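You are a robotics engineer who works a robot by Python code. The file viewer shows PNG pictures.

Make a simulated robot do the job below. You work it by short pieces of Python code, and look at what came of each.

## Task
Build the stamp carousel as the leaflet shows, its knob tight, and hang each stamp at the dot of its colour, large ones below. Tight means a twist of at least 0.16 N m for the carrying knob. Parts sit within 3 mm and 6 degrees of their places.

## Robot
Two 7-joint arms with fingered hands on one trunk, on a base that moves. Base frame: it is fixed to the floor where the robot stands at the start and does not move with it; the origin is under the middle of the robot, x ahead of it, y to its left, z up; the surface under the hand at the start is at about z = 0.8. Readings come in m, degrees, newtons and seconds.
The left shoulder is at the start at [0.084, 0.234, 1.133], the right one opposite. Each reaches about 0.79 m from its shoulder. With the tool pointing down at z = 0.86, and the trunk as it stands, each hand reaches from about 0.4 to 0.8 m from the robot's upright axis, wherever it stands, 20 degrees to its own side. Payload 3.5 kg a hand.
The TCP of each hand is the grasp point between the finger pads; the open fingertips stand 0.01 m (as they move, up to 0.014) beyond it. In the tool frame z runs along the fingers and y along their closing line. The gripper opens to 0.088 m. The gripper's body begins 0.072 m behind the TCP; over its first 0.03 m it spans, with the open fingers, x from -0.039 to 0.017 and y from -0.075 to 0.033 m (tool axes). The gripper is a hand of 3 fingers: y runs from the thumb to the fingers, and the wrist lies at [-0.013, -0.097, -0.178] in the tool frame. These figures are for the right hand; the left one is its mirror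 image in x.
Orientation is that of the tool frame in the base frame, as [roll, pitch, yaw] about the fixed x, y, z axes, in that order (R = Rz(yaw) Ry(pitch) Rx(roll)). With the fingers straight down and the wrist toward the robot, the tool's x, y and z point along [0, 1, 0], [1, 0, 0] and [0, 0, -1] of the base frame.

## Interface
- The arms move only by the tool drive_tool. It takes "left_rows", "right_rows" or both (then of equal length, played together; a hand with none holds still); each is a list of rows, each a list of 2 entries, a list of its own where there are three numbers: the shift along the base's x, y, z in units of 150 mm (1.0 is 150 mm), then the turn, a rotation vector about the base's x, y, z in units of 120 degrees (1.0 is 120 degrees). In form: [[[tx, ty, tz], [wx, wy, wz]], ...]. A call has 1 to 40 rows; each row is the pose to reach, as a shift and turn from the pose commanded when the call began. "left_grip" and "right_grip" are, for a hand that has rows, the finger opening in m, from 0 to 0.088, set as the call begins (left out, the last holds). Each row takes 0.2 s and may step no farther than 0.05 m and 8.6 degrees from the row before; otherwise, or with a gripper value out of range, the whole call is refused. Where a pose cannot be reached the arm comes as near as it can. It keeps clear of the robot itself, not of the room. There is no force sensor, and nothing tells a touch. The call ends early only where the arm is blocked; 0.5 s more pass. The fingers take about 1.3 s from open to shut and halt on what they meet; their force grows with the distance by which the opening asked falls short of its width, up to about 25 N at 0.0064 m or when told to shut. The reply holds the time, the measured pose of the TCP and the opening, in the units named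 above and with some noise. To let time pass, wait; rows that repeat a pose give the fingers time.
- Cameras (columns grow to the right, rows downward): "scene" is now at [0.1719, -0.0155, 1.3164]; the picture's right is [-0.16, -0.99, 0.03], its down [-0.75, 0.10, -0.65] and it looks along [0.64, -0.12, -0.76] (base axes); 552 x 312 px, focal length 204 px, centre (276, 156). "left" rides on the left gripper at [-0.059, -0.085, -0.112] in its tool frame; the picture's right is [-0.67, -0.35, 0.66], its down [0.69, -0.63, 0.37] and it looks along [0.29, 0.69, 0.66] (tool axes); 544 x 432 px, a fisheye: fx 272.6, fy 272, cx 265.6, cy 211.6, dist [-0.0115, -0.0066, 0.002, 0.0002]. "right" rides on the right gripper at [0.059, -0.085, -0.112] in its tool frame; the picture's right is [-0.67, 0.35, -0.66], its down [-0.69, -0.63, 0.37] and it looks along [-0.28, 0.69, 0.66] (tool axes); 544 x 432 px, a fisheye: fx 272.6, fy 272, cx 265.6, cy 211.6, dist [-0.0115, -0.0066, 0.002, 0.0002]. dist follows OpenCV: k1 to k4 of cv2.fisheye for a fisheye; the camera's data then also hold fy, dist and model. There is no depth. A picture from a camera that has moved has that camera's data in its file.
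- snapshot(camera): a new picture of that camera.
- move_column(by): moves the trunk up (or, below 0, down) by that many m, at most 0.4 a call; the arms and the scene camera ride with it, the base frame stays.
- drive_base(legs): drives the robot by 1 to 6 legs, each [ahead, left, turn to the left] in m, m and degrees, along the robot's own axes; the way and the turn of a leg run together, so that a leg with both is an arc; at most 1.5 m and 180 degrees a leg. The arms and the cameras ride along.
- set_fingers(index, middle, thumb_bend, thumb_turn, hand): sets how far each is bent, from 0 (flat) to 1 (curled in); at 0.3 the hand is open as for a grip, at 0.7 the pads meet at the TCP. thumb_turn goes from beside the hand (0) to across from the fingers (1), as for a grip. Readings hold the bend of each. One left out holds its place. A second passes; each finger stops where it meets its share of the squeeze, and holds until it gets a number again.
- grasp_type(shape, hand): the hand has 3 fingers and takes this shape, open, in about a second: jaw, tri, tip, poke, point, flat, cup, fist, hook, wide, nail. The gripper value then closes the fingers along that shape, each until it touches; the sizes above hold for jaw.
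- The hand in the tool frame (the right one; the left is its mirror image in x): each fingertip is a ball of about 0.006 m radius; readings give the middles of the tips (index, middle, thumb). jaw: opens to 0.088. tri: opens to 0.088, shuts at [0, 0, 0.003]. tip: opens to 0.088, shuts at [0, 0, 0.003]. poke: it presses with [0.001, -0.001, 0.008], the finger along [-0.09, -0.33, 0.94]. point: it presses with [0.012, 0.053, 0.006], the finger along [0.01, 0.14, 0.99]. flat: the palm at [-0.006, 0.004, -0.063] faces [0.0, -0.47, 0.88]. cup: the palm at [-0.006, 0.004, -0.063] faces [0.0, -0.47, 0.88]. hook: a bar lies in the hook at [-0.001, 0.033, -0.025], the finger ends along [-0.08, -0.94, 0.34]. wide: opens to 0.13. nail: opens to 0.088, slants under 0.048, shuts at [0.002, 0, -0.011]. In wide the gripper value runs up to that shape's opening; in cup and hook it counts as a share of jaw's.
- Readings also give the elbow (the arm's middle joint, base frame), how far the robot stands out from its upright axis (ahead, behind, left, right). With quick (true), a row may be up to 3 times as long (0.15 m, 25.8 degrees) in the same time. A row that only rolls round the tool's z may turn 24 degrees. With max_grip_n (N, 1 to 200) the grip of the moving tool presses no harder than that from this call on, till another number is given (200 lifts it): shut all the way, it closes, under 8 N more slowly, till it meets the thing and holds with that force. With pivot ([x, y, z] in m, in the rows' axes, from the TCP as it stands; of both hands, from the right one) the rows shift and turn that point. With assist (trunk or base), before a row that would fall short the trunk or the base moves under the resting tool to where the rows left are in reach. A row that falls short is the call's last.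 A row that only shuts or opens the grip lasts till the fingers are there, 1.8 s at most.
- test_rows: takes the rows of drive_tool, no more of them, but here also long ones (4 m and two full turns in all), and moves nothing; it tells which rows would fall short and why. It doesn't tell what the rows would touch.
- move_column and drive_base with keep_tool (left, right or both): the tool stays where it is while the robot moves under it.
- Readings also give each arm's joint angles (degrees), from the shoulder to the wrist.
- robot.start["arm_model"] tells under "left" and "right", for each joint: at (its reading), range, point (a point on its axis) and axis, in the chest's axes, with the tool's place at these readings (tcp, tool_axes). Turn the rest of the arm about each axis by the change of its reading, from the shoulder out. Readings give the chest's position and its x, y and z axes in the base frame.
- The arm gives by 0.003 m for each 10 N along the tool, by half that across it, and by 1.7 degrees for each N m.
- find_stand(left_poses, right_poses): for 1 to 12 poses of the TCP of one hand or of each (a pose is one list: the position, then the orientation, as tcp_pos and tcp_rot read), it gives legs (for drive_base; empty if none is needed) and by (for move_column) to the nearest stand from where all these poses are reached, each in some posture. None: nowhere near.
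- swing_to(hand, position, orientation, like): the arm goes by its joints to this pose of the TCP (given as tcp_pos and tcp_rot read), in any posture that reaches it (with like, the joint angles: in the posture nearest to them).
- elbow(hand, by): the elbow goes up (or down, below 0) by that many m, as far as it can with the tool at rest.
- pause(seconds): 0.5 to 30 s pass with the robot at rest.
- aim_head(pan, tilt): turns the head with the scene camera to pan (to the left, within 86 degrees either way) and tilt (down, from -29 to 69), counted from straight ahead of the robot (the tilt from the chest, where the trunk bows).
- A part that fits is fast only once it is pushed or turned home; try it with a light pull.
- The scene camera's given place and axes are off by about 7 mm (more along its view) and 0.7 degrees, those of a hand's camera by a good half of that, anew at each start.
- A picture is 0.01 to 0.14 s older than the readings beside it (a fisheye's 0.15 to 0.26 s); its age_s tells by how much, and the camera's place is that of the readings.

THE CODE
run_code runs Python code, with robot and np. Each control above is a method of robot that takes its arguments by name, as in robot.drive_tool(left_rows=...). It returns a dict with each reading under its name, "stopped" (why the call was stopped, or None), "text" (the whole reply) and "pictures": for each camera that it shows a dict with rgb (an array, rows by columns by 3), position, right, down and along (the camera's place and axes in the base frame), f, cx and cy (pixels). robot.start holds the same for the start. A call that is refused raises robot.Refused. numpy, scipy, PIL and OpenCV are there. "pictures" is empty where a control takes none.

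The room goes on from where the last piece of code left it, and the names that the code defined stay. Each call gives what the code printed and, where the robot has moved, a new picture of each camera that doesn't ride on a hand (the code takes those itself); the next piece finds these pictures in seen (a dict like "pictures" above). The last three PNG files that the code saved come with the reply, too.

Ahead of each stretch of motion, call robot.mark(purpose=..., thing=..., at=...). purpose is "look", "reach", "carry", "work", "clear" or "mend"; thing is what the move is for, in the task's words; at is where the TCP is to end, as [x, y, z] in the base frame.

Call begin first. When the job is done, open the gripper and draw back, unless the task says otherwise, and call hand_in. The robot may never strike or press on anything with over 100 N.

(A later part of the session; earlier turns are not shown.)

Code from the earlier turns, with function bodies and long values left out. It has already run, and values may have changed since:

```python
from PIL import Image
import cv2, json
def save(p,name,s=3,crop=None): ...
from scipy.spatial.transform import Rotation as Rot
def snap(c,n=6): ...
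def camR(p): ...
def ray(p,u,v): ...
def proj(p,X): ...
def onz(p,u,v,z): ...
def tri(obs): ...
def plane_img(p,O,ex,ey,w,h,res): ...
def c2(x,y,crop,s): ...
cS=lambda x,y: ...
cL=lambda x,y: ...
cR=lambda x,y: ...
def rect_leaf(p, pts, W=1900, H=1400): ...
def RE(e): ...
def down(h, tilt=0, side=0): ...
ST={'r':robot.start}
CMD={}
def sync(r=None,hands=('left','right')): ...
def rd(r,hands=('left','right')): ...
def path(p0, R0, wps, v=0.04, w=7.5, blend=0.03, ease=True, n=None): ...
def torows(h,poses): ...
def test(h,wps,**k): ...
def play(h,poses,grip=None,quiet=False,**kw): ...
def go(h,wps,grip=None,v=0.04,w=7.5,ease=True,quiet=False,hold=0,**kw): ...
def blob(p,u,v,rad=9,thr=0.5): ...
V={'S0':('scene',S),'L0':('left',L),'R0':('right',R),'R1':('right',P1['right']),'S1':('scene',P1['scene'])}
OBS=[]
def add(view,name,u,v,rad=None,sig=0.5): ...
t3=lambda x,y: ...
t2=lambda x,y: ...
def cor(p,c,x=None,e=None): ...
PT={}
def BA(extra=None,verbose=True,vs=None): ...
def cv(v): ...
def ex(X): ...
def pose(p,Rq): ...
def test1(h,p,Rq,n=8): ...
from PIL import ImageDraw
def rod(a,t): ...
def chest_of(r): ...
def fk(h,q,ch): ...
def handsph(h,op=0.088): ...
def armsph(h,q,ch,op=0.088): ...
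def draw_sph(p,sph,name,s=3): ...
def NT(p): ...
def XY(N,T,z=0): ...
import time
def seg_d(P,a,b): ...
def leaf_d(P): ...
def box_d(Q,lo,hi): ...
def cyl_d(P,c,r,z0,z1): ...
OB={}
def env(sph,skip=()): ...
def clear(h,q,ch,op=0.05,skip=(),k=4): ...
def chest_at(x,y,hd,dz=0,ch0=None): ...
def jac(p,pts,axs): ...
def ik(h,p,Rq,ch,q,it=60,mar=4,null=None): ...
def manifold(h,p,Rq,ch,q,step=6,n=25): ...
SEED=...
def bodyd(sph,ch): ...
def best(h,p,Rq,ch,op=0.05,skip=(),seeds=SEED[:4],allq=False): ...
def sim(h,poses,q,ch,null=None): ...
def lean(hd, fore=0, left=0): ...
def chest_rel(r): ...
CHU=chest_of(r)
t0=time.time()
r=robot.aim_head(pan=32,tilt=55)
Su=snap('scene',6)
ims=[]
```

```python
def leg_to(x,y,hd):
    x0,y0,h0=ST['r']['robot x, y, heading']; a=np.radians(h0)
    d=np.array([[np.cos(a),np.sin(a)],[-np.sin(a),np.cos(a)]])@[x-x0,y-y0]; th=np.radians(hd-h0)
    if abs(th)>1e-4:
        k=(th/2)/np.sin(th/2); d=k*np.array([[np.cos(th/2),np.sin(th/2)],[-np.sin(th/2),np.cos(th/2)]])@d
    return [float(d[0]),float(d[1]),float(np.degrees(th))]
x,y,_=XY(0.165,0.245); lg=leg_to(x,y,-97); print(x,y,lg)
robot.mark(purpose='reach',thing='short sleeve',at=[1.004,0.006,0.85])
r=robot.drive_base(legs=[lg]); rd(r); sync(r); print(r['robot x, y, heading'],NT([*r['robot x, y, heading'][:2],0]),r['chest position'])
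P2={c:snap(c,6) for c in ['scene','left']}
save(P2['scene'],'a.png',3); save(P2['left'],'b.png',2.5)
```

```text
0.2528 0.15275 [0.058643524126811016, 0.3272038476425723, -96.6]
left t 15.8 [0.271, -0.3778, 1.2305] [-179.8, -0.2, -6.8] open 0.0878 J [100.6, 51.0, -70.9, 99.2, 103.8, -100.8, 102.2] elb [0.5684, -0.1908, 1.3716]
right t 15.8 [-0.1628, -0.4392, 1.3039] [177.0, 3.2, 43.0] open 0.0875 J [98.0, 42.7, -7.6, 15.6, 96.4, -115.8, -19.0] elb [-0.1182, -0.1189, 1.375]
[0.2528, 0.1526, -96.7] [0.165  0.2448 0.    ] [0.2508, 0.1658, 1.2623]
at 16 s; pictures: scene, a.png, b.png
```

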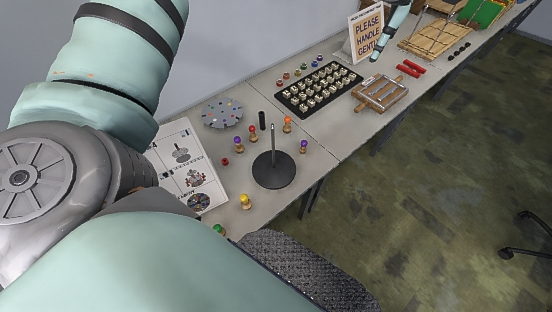

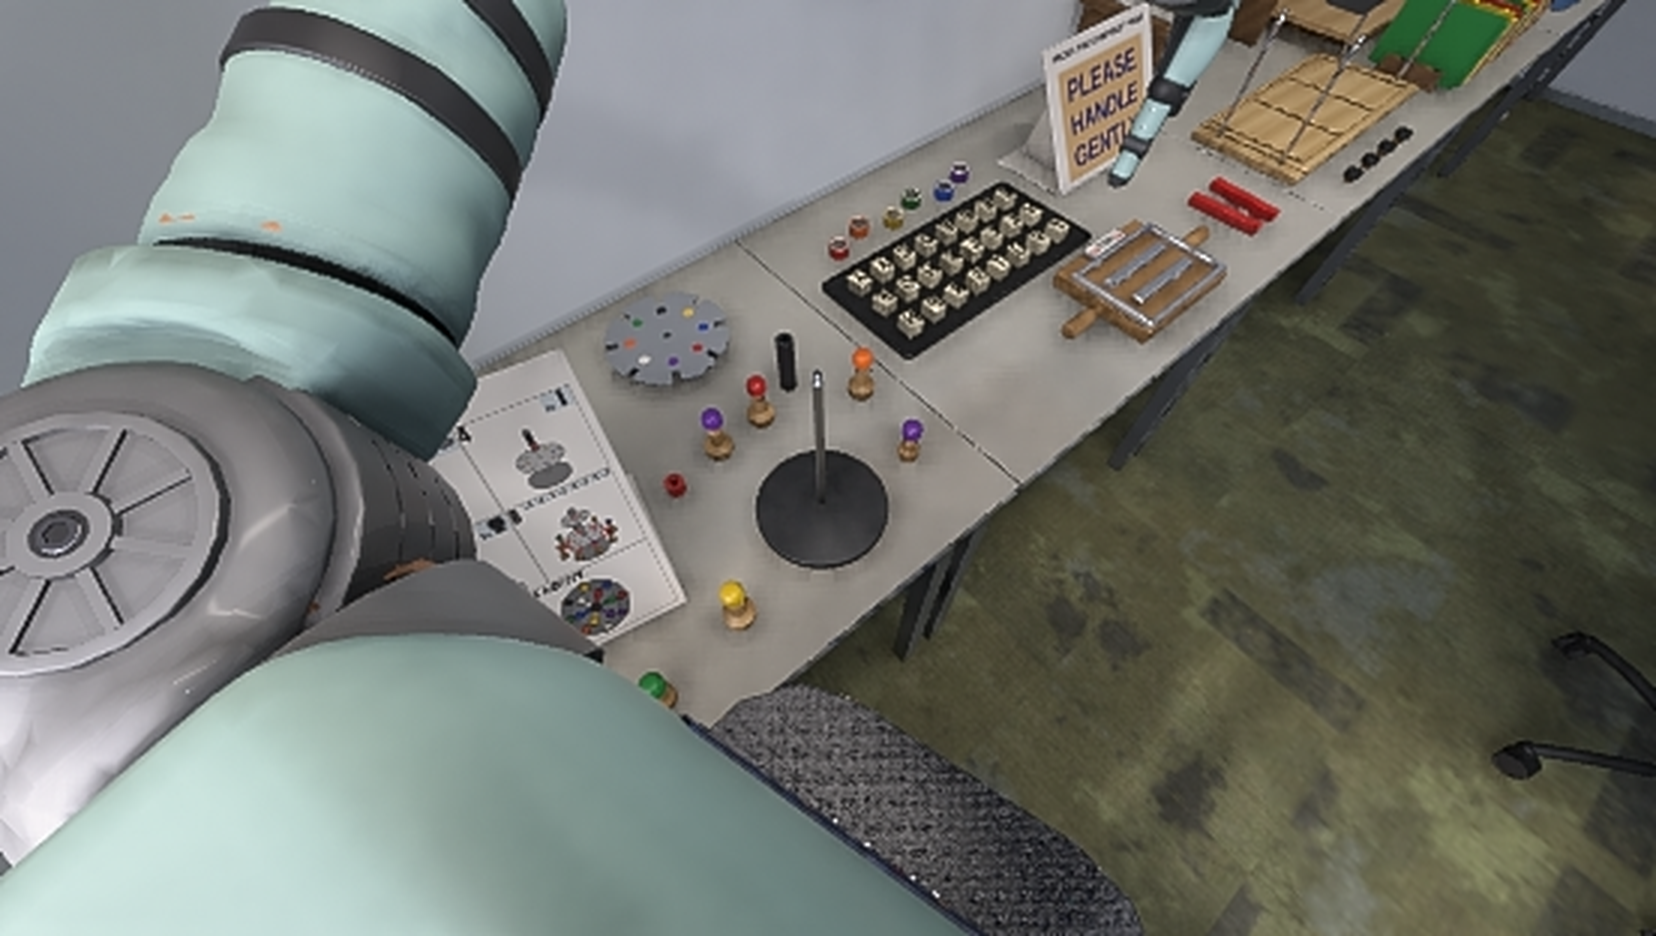

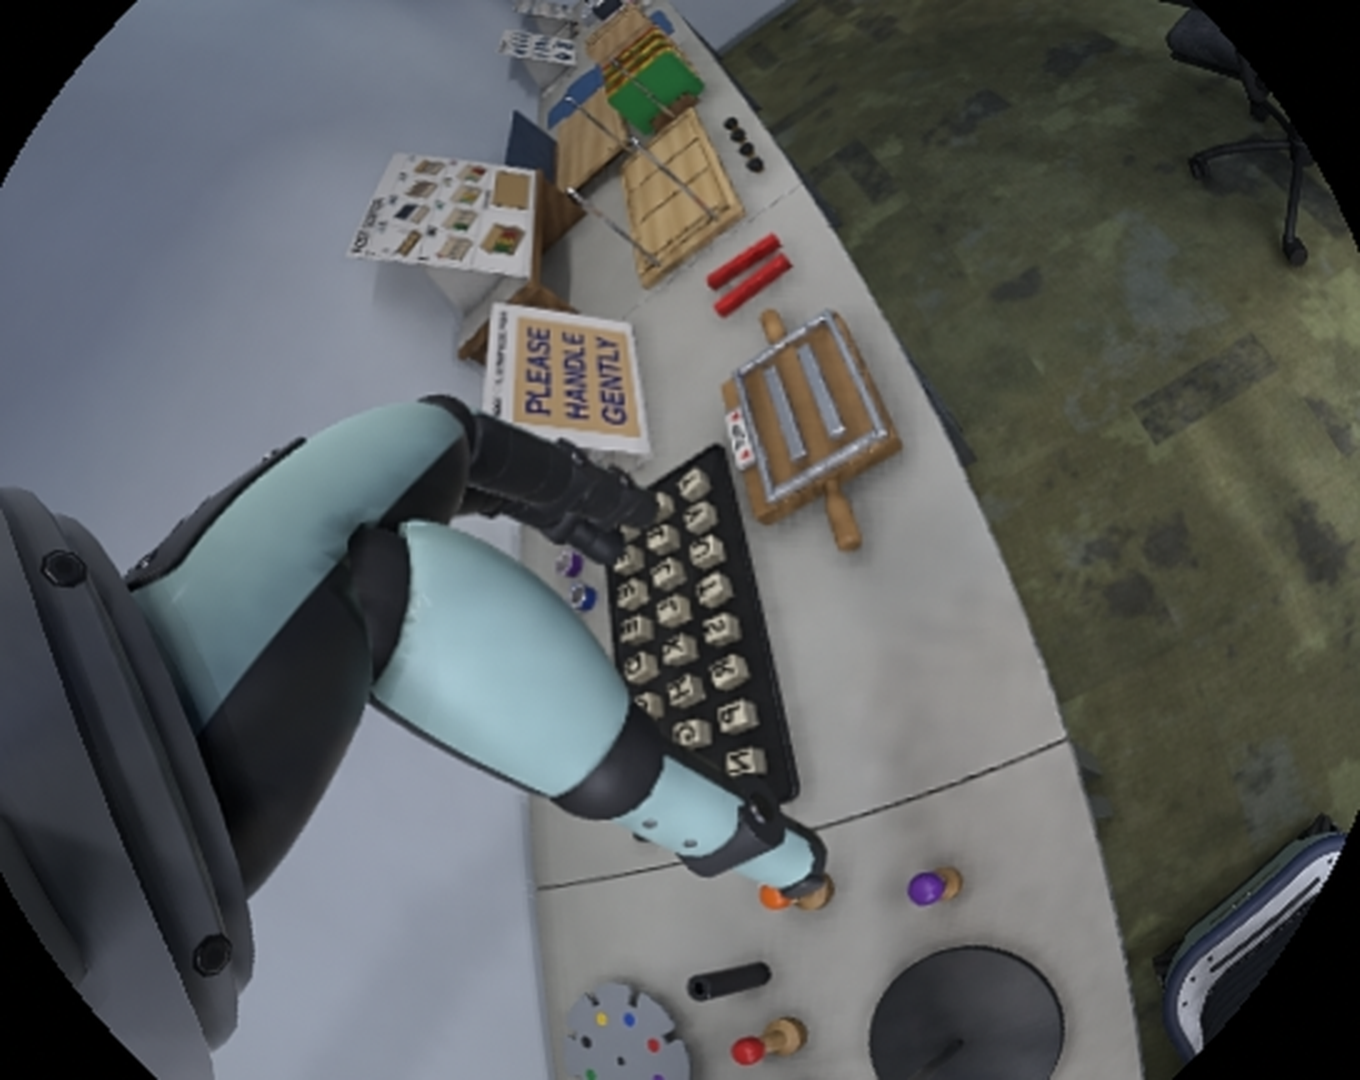

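```python
V['S2']=('scene',P2['scene']);V['L2']=('left',P2['left'])
PT['Lo']=np.array([0.479,-0.437,0.8667])
def show(view,pts=None,s=4,crop=None,name='a.png',extra=None):
    p=cv(view) if isinstance(view,str) else view
    crop=crop or (0,0,p['rgb'].shape[1],p['rgb'].shape[0])
    im=Image.fromarray(p['rgb']).crop(crop); im=im.resize((int(im.width*s),int(im.height*s)),Image.BICUBIC); d=ImageDraw.Draw(im)
    for n,X in (PT if pts is None else pts).items():
        X=np.asarray(X)
        if X.ndim==2:
            uv=(proj(p,X)-crop[:2]+.5)*s; d.line([tuple(z) for z in uv],fill=(255,0,255)); continue
        if (X-p['position'])@p['along']<0: continue
        u,v=(proj(p,X)-crop[:2]+.5)*s; d.line([u-4,v,u+4,v],fill=(0,255,255)); d.line([u,v-4,u,v+4],fill=(0,255,255)); d.text((u+5,v+3),n,fill=(255,255,0))
    im.save(name)
show('S2',s=8,crop=(180,80,330,240),name='a.png'); show('L2',s=7,crop=(210,330,440,432),name='b.png'); show('Su',s=6,crop=(280,90,540,290),name='c.png')
```

```text
at 16 s; pictures: a.png, b.png, c.png
```

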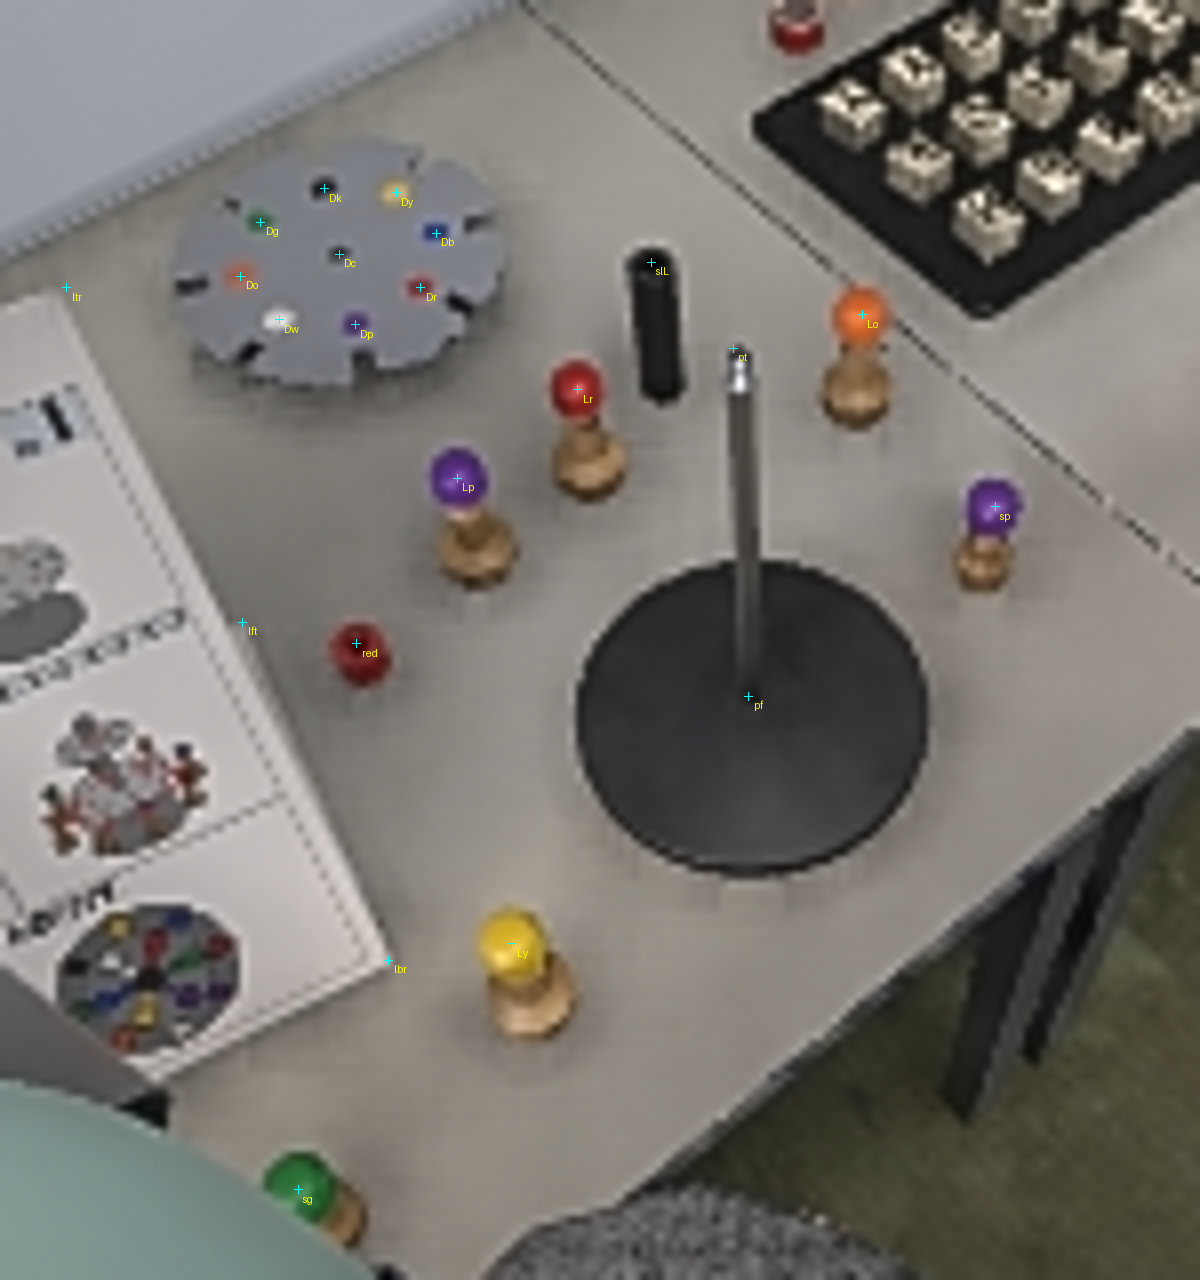

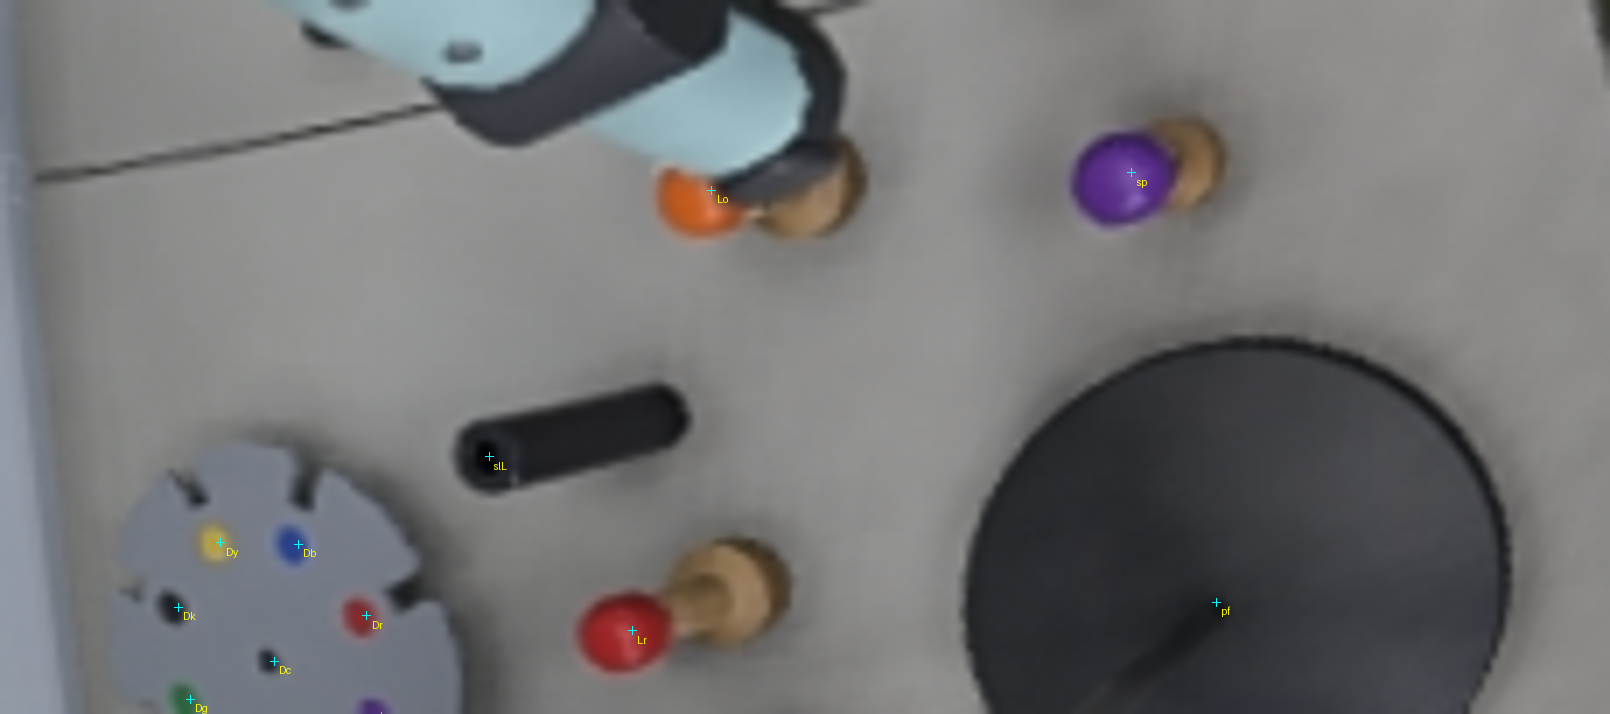

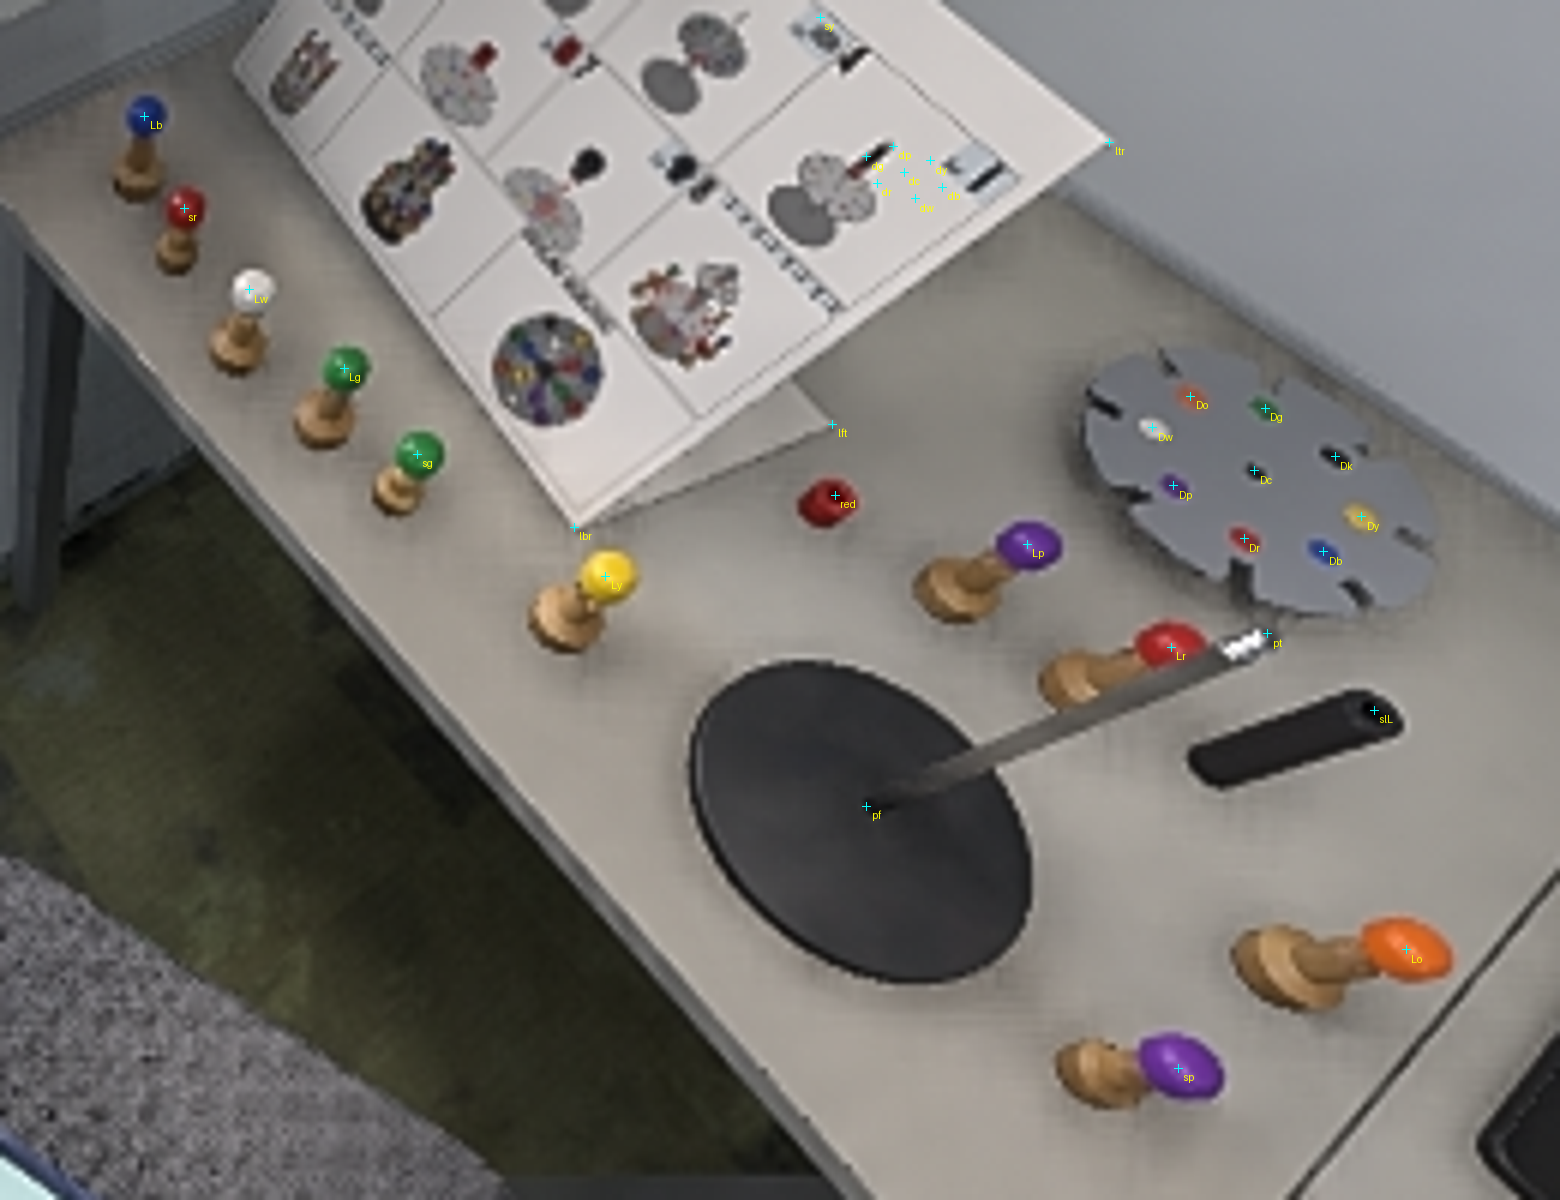

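```python
RAD=lambda n: 0.0125 if n[0] in 'Ls' else (0.006 if n[1]!='c' else 0.005)
def auto(view,names,sig=None,tol=3.0):
    p=cv(view)
    for n in names:
        u,v=proj(p,PT[n]); dist=np.linalg.norm(PT[n]-p['position']); rp=RAD(n)/dist*p['f']
        if not(2<u<p['rgb'].shape[1]-3 and 2<v<p['rgb'].shape[0]-3): continue
        b=blob(V[view][1],u,v,int(rp*1.7+3)); b=blob(V[view][1],b[0],b[1],int(rp*1.7+3)) if b[2] else b
        ok=b[2]>0.55*rp and b[2]<1.6*rp and np.hypot(b[0]-u,b[1]-v)<tol
        if ok:
            OBS[:]=[o for o in OBS if o[:2]!=(view,n)]; OBS.append((view,n,b[0],b[1],sig or (0.3 if n[0] in 'Dd' else 0.45)))
        else: print('skip',view,n,np.round(b-[u,v,0],1),round(rp,1))
DD=['Dw','Do','Dp','Dr','Db','Dy','Dk','Dc','Dg']; dd=['dg','dr','dw','db','dy','dp','dc']
auto('S2',DD+['Lp','Lr','Lo','sp','Ly']); auto('L2',['Dy','Db','Dk','Dr','Dc','Lr','sp']); auto('Su',DD+['Lp','Lo','sp','Ly','sg','Lg','Lw','sr','Lb']); auto('Sd',['Lo','sp','Ly','sg','Lg','Lw']); auto('S1',DD+['Lp','Lo','sp','Ly','sg','Lg','sr','Lb'])
add('S2','pt',*c2(739,349,(180,80),8),None,0.7); add('Su','pt',*c2(1270,637,(280,90),6),None,0.8); add('S2','slL',*c2(651,263,(180,80),8),None,0.6); add('L2','slL',*c2(485,458,(210,330),7),None,0.5); add('Su','slL',*c2(1375,712,(280,90),6),None,0.6)
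add('Su','ltr',*c2(1112,141,(280,90),6),None,0.8); add('S2','ltr',*c2(55,287,(180,80),8),None,0.8);add('S2','pf',*c2(749,700,(180,80),8),None,1.0)
def ex(X):
    r=[]
    for grp in (DD,dd,['Lp','Lr','Ly','Lg','Lw','Lb','Lo','Lk'],['sg','sr','sp','sy','sw','sb'],['lbr','lft']):
        z=np.array([X[n][2] for n in grp if n in X]); r+=list((z-z.mean())/0.0004)
    r+=list((X['pf']-X['pt'])[:2]/0.0005)
    return np.array(r)
t0=time.time(); BA(ex,True); print(time.time()-t0)
```

```text
skip Su Do [0.1 0.2 1.9] 1.2
skip Su Dp [0.2 0.2 2. ] 1.2
skip Su Dr [0.1 0.2 2. ] 1.2
skip Su Db [0.  0.2 2.1] 1.2
skip Su Dy [-0.   0.2  2.1] 1.2
skip Su Dg [0.  0.2 1.9] 1.1
skip Su Lo [-0.2 -0.1  6.1] 3.0
skip Su sp [ 0.3 -0.3  6.1] 3.3
skip Sd Lo [ 0.6 -0.1  6.6] 3.7
scene [0.0741 1.1682 2.6453] [-0.6531  0.3858 -0.8053] sd [1.3 1.6 1.6] [0.12 0.11 0.11]
left [ 0.2234 -0.539   3.7378] [-0.2548 -0.0294 -0.1441] sd [1.7 1.3 2. ] [0.15 0.18 0.1 ]
right [ 0.724  -0.6773 -7.8507] [ 0.0035 -0.1688  0.3306] sd [1.5 1.4 1.9] [0.15 0.14 0.12]
Db [ 0.7268 -0.4323  0.8226] [1.7 1.5 2.8]
Dc [ 0.7654 -0.3968  0.8226] [1.7 1.5 2.8]
Dg [ 0.8176 -0.3989  0.8226] [2.  1.8 2.8]
Dk [ 0.8008 -0.4354  0.8225] [1.9 1.7 2.8]
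Do [ 0.8038 -0.361   0.8226] [1.8 1.5 2.8]
Dp [ 0.7297 -0.358   0.8226] [1.6 1.4 2.7]
Dr [ 0.7128 -0.3946  0.8226] [1.6 1.4 2.8]
Dw [ 0.7673 -0.344   0.8226] [1.7 1.4 2.8]
Dy [ 0.7631 -0.4493  0.8226] [1.8 1.6 2.8]
Lb [0.6374 0.268  0.8675] [1.7 1.7 2.6]
Lg [0.5199 0.0761 0.8673] [1.1 1.  2.6]
Lo [ 0.4795 -0.4348  0.8674] [1.8 1.9 2.6]
Lp [ 0.6045 -0.2692  0.8675] [1.3 1.1 2.6]
Lr [ 0.5807 -0.3373  0.8674] [1.3 1.2 2.6]
Lw [0.5434 0.1471 0.8676] [1.4 1.4 2.6]
Ly [ 0.4707 -0.0894  0.8674] [0.9 0.8 2.6]
db [ 0.9049 -0.2051  0.8227] [2.3 1.6 3. ]
dc [ 0.906  -0.1806  0.8227] [2.3 1.7 3. ]
dg [ 0.9077 -0.156   0.8227] [2.3 1.7 3. ]
dp [ 0.928  -0.1696  0.8227] [2.4 1.7 3. ]
dr [ 0.8861 -0.1671  0.8227] [2.2 1.6 3. ]
dw [ 0.8844 -0.1915  0.8227] [2.2 1.6 3. ]
dy [ 0.9268 -0.194   0.8227] [2.4 1.7 3. ]
lbr [ 0.5339 -0.0783  0.8045] [1.5 1.3 3.1]
lft [ 0.6868 -0.19    0.8045] [2.  1.5 3.2]
ltr [ 0.6511 -0.1654  1.0663] [3.  1.3 2.7]
pf [ 0.4507 -0.2507  0.8144] [2.3 1.5 6.3]
pt [ 0.4507 -0.2508  1.0454] [2.3 1.4 3. ]
red [ 0.6228 -0.1961  0.8202] [1.6 1.3 3.1]
sg [0.4968 0.019  0.8552] [1.  0.9 2.7]
slL [ 0.5749 -0.4036  0.8911] [1.5 1.4 2.9]
sp [ 0.383  -0.3656  0.8552] [1.1 1.3 2.7]
sr [0.5898 0.2128 0.8551] [1.6 1.6 2.7]
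sy [ 0.9894 -0.0902  0.8552] [3.3 2.5 2.7]
tbl_fl [0.5973 0.3942 0.8006] [4.  5.1 5.8]
2.030283212661743
at 16 s; pictures: none, as the robot has not moved
```

```python
ZT=0.802
def plan(h,wps,op=0.05,skip=(),q=None,start=None,ch=None,every=3,held=None,quiet=False,**k):
    r=ST['r']; q=np.array(r[h+'_joint angles']) if q is None else np.array(q); ch=ch or chest_of(r)
    ps=path(*(start or CMD[h]),wps,v=0.015,w=3,ease=False); worst=(999,); fail=False
    for i,(p,Rq) in enumerate(ps):
        q2,ok=ik(h,p,Rq,ch,q,mar=1); jump=np.abs(q2-q).max(); q=q2
        sp=armsph(h,q,ch,op)
        if held is not None: sp=np.vstack([sp,np.c_[p+held[:,:3]@Rq.as_matrix().T,held[:,3]]])
        e=env(sp,skip); l=sorted((round(float(v.min())*1000),n,int(v.argmin())) for n,v in e.items())
        la=min((round(float(v[13:32].min())*1000),n,13+int(v[13:32].argmin())) for n,v in e.items())
        worst=min(worst,l[0]); fail|=(not ok) or jump>25
        if not quiet and (i%every==0 or i==len(ps)-1 or not ok): print(i,np.round(p,3),'' if ok else 'FAIL',np.round(q).astype(int),'elbz %.2f'%fk(h,q,ch)[2][3][2],l[:2],'arm',la,'body',round(bodyd(sp,ch)*1000))
    return q,worst,fail
RS=lean(5,0,-35)
wps=[([0.55,-0.32,1.19],lean(-65,0,-10)),([0.86,-0.10,1.14],lean(-20,0,-25)),([0.985,-0.015,1.02],RS),([1.004,0.006,0.92],RS),([1.004,0.006,0.848],RS)]
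q,w_,f_=plan('left',wps,skip=('slS',))
print(best('left',[1.004,0.006,0.848],RS,chest_of(ST['r']),skip=('slS',)))
```

```text
0 [ 0.285 -0.375  1.228]  [ 100   53  -72  101  104 -102  103] elbz 1.37 [(246, 'leaf', 23), (253, 'post', 2)] arm (246, 'leaf', 23) body 189
3 [ 0.329 -0.366  1.222]  [ 100   59  -73  106  106 -104  108] elbz 1.38 [(221, 'post', 2), (243, 'leaf', 23)] arm (243, 'leaf', 23) body 189
6 [ 0.372 -0.357  1.216]  [ 100   65  -75  111  107 -106  112] elbz 1.38 [(194, 'post', 2), (242, 'leaf', 22)] arm (242, 'leaf', 22) body 189
9 [ 0.415 -0.348  1.21 ]  [  99   72  -77  115  108 -108  114] elbz 1.38 [(172, 'post', 2), (240, 'leaf', 22)] arm (240, 'leaf', 22) body 189
12 [ 0.458 -0.339  1.203]  [  99   78  -78  119  108 -110  116] elbz 1.38 [(158, 'post', 2), (238, 'leaf', 22)] arm (238, 'leaf', 22) body 192
15 [ 0.501 -0.33   1.197]  [  97   83  -79  121  108 -111  117] elbz 1.38 [(153, 'post', 2), (236, 'leaf', 22)] arm (233, 'post', 13) body 197
18 [ 0.545 -0.321  1.191]  [  96   89  -81  122  107 -112  118] elbz 1.38 [(159, 'post', 2), (209, 'leaf', 2)] arm (232, 'post', 17) body 205
21 [ 0.582 -0.298  1.185]  [  95   95  -82  126  109 -114  120] elbz 1.37 [(169, 'post', 2), (173, 'leaf', 2)] arm (223, 'post', 17) body 207
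24 [ 0.618 -0.272  1.179]  [  94  101  -83  128  110 -116  121] elbz 1.37 [(141, 'leaf', 2), (186, 'post', 2)] arm (213, 'leaf', 13) body 210
27 [ 0.654 -0.246  1.173]  [  93  108  -85  130  110 -117  122] elbz 1.37 [(114, 'leaf', 2), (211, 'post', 2)] arm (193, 'leaf', 13) body 217
30 [ 0.69  -0.221  1.167]  [  92  114  -86  131  109 -118  121] elbz 1.37 [(98, 'leaf', 2), (189, 'wall', 24)] arm (179, 'leaf', 13) body 229
33 [ 0.726 -0.195  1.162]  [  90  119  -88  131  108 -117  119] elbz 1.37 [(96, 'leaf', 2), (161, 'wall', 24)] arm (161, 'wall', 24) body 245
36 [ 0.762 -0.17   1.156]  [  89  124  -90  129  106 -116  117] elbz 1.37 [(98, 'leaf', 2), (137, 'wall', 24)] arm (137, 'wall', 24) body 264
39 [ 0.798 -0.144  1.15 ]  [  87  128  -93  127  103 -115  115] elbz 1.37 [(102, 'leaf', 2), (118, 'wall', 24)] arm (118, 'wall', 24) body 285
42 [ 0.834 -0.119  1.144]  [  86  132  -95  124  100 -113  112] elbz 1.37 [(104, 'wall', 24), (109, 'leaf', 2)] arm (104, 'wall', 24) body 306
45 [ 0.868 -0.095  1.132]  [  85  133  -99  119   97 -110  110] elbz 1.37 [(97, 'wall', 24), (114, 'leaf', 2)] arm (97, 'wall', 24) body 303
48 [ 0.897 -0.075  1.105]  [  83  131 -105  113   94 -106  111] elbz 1.37 [(101, 'back', 6), (104, 'wall', 24)] arm (104, 'wall', 24) body 306
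51 [ 0.926 -0.055  1.077]  [  81  128 -111  106   93 -101  111] elbz 1.37 [(81, 'back', 6), (117, 'wall', 24)] arm (113, 'back', 13) body 311
54 [ 0.955 -0.036  1.049]  [  79  123 -117   97   93  -94  110] elbz 1.36 [(62, 'back', 6), (136, 'leaf', 2)] arm (89, 'back', 13) body 318
57 [ 0.983 -0.016  1.021]  [  76  116 -125   86   97  -86  107] elbz 1.36 [(42, 'back', 6), (134, 'Lk', 2)] arm (65, 'back', 13) body 324
60 [ 0.993 -0.006  0.979]  [  71  109 -131   81   97  -74  106] elbz 1.34 [(38, 'back', 6), (94, 'Lk', 2)] arm (60, 'back', 13) body 328
63 [1.001 0.003 0.937]  [  64  101 -135   75  100  -62  105] elbz 1.32 [(34, 'back', 6), (57, 'Lk', 2)] arm (57, 'back', 13) body 329
66 [1.004 0.006 0.893]  [  55   92 -136   68  104  -53  104] elbz 1.28 [(30, 'Lk', 2), (33, 'back', 6)] arm (55, 'back', 13) body 328
69 [1.004 0.006 0.848]  [  46   83 -135   59  110  -49  102] elbz 1.23 [(24, 'Lk', 5), (24, 'knob', 1)] arm (47, 'Lk', 14) body 322
(np.float64(0.04714203880634916), array([  33.3031,   86.628 , -110.2486,   59.6875,  100.6675,  -57.256 ,  104.6218]))
at 16 s; pictures: none, as the robot has not moved
```

```python
wps=[([0.55,-0.32,1.19],lean(-65,0,-10)),([0.86,-0.10,1.14],lean(-20,0,-25)),([0.975,-0.02,1.02],RS)]
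r=test('left',wps)
if 'every row is in reach' in r['text']:
    robot.mark(purpose='reach',thing='short sleeve',at=[1.004,0.006,0.85])
    r=go('left',wps,grip=0.05)
    print(r['left_bend'],r['left_fingertips'])
    V['L3']=('left',snap('left',6)); show('L3',s=3)
```

```text
every row is in reach
left fingertips at the last pose, as now bent (base frame): [[1.024, -0.017, 1.017], [1.024, -0.005, 1.025], [0.925, -0.022, 1.021]]
left t 21.5 [0.9746, -0.0174, 1.0214] [180.0, -35.0, 94.7] open 0.0501 J [73.6, 116.7, -121.4, 87.9, 96.8, -88.0, 109.3] elb [0.7693, 0.0735, 1.36]
  err mm [-0.4  2.6  1.4] deg 0.3
[0.47, 0.47, 0.47, 1.0] [[-0.0044, 0.0308, 0.0039], [0.0088, 0.0307, 0.0024], [-0.0003, -0.0306, 0.0033]]
at 22 s; pictures: scene, a.png
```

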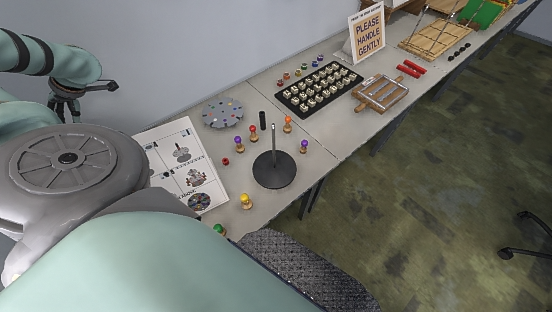

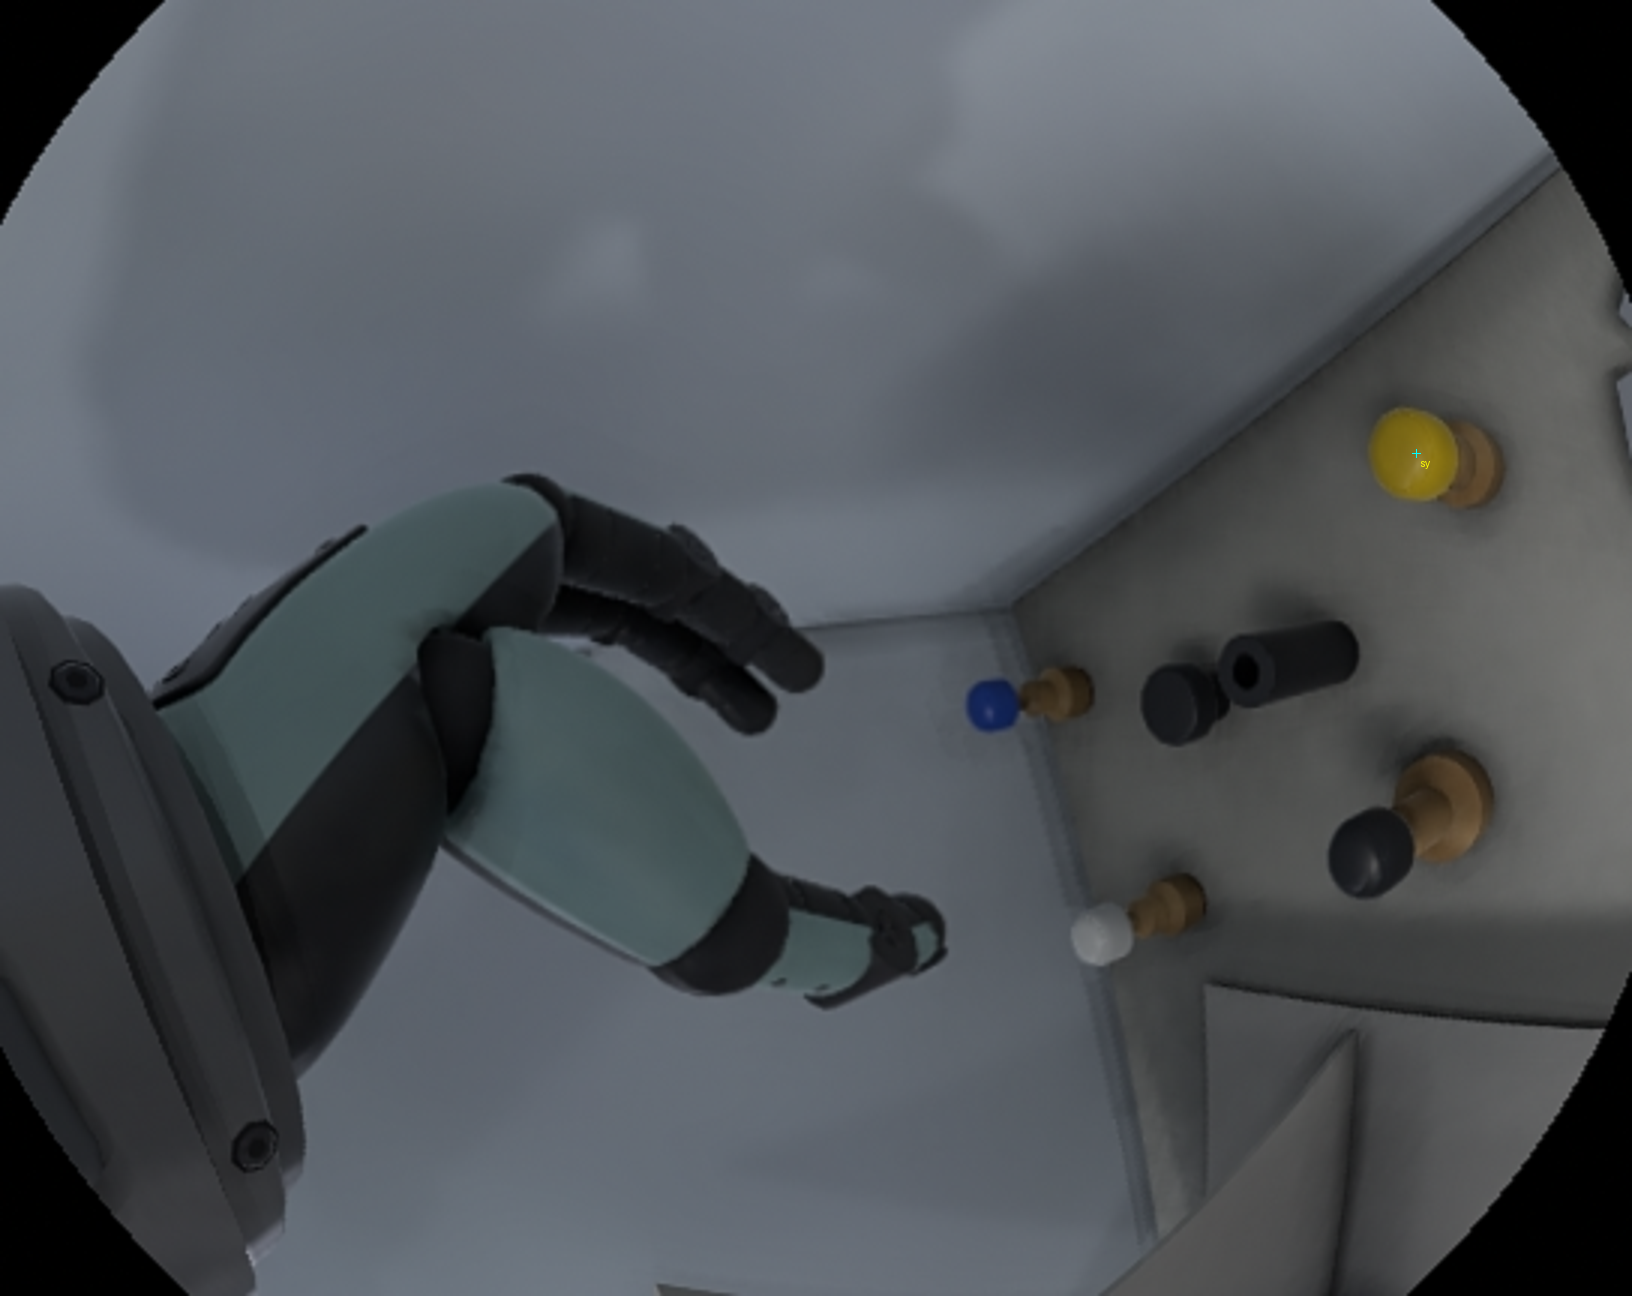

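```python
for n,xy in dict(Lk=(763,426),sw=(774,326),sb=(867,381)).items(): add('R1',n,*t3(*xy),None,0.5)
for n,xy in dict(Lk=(1371,852),sw=(1102,934),sb=(993,704),sy=(1413,453)).items(): add('L3',n,*t3(*xy),None,0.5)
add('L3','slS',*t3(1246,670),None,0.4); add('R1','slS',*c2(728,738,(215,90),12),None,0.8)
add('L3','knob',*t3(1170,704),None,0.5); add('R1','knob',*c2(672,632,(215,90),12),None,0.8)
add('L3','corner',*t3(1012,605),None,1.5); add('R1','corner',*t3(877,418),None,1.5)
add('L3','lfl',*t3(1208,984),None,1); add('R1','lfl',*t3(703,330),None,1.5)
BA(ex,False)
for n in ['Lk','sw','sb','sy','slS','knob','corner','lfl']: print(n,PT[n],NT(PT[n]))
def circ(c,r,ax=(0,0,1),n=40):
    ax=np.array(ax,float);ax/=np.linalg.norm(ax);a=np.cross(ax,[0.3,0.9,0.1]);a/=np.linalg.norm(a);b=np.cross(ax,a);t=np.linspace(0,2*np.pi,n)[:,None]
    return np.array(c)+r*(np.cos(t)*a+np.sin(t)*b)
def ball(p,c,r): return circ(c,r,np.array(c)-p['position'])
def tips(h,r=None):
    r=r or ST['r']; return np.array(r[h+'_tcp_pos'])+RE(r[h+'_tcp_rot']).apply(r[h+'_fingertips'])
q=cv('L3'); o={}
for i,t in enumerate(tips('left')): o[i]=ball(q,t,0.006)
show('L3',o,s=9,crop=(220,190,340,345),name='a.png')
s_=PT['slS']; k_=PT['knob']
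o={1:circ(s_,0.011),2:circ(s_,0.005),3:circ([*s_[:2],ZT],0.011),4:circ(k_,0.016),5:circ([*k_[:2],ZT],0.01)}
for n in ['Lk','sy']: o[n]=ball(q,PT[n],0.0125); o[n+'f']=circ([*PT[n][:2],ZT+0.008],0.017 if n=='Lk' else 0.013)
q2=dict(q); q2['rgb']=np.clip((q['rgb']/255.)**0.6*300,0,255).astype(np.uint8)
show(q2,o,s=9,crop=(365,125,515,310),name='b.png')
```

```text
scene [-0.1566  1.5938  2.9953] [-0.6504  0.3837 -0.8237] sd [1.2 1.5 1.4] [0.11 0.11 0.11]
left [ 0.2697 -0.4185  4.3307] [-0.2717 -0.0398 -0.1446] sd [1.6 1.2 1.5] [0.14 0.17 0.1 ]
right [ 0.5915 -0.3266 -7.0697] [-0.0046 -0.1663  0.3012] sd [1.4 1.2 1.5] [0.13 0.12 0.11]
Lk [ 0.923  -0.0019  0.8659] [0.838  0.3869 0.8659]
sw [0.971  0.1375 0.8536] [0.8228 0.5335 0.8536]
sb [1.0893 0.1214 0.8536] [0.9369 0.5687 0.8536]
sy [ 0.9909 -0.089   0.8536] [0.9362 0.3365 0.8536]
slS [ 0.9949 -0.0012  0.8604] [0.9029 0.4178 0.8604]
knob [1.0302 0.0625 0.8215] [0.9081 0.4904 0.8215]
corner [1.1456 0.115  0.8116] [0.9906 0.5865 0.8116]
lfl [0.9305 0.1512 0.8018] [0.7803 0.5289 0.8018]
at 22 s; pictures: a.png, b.png
```

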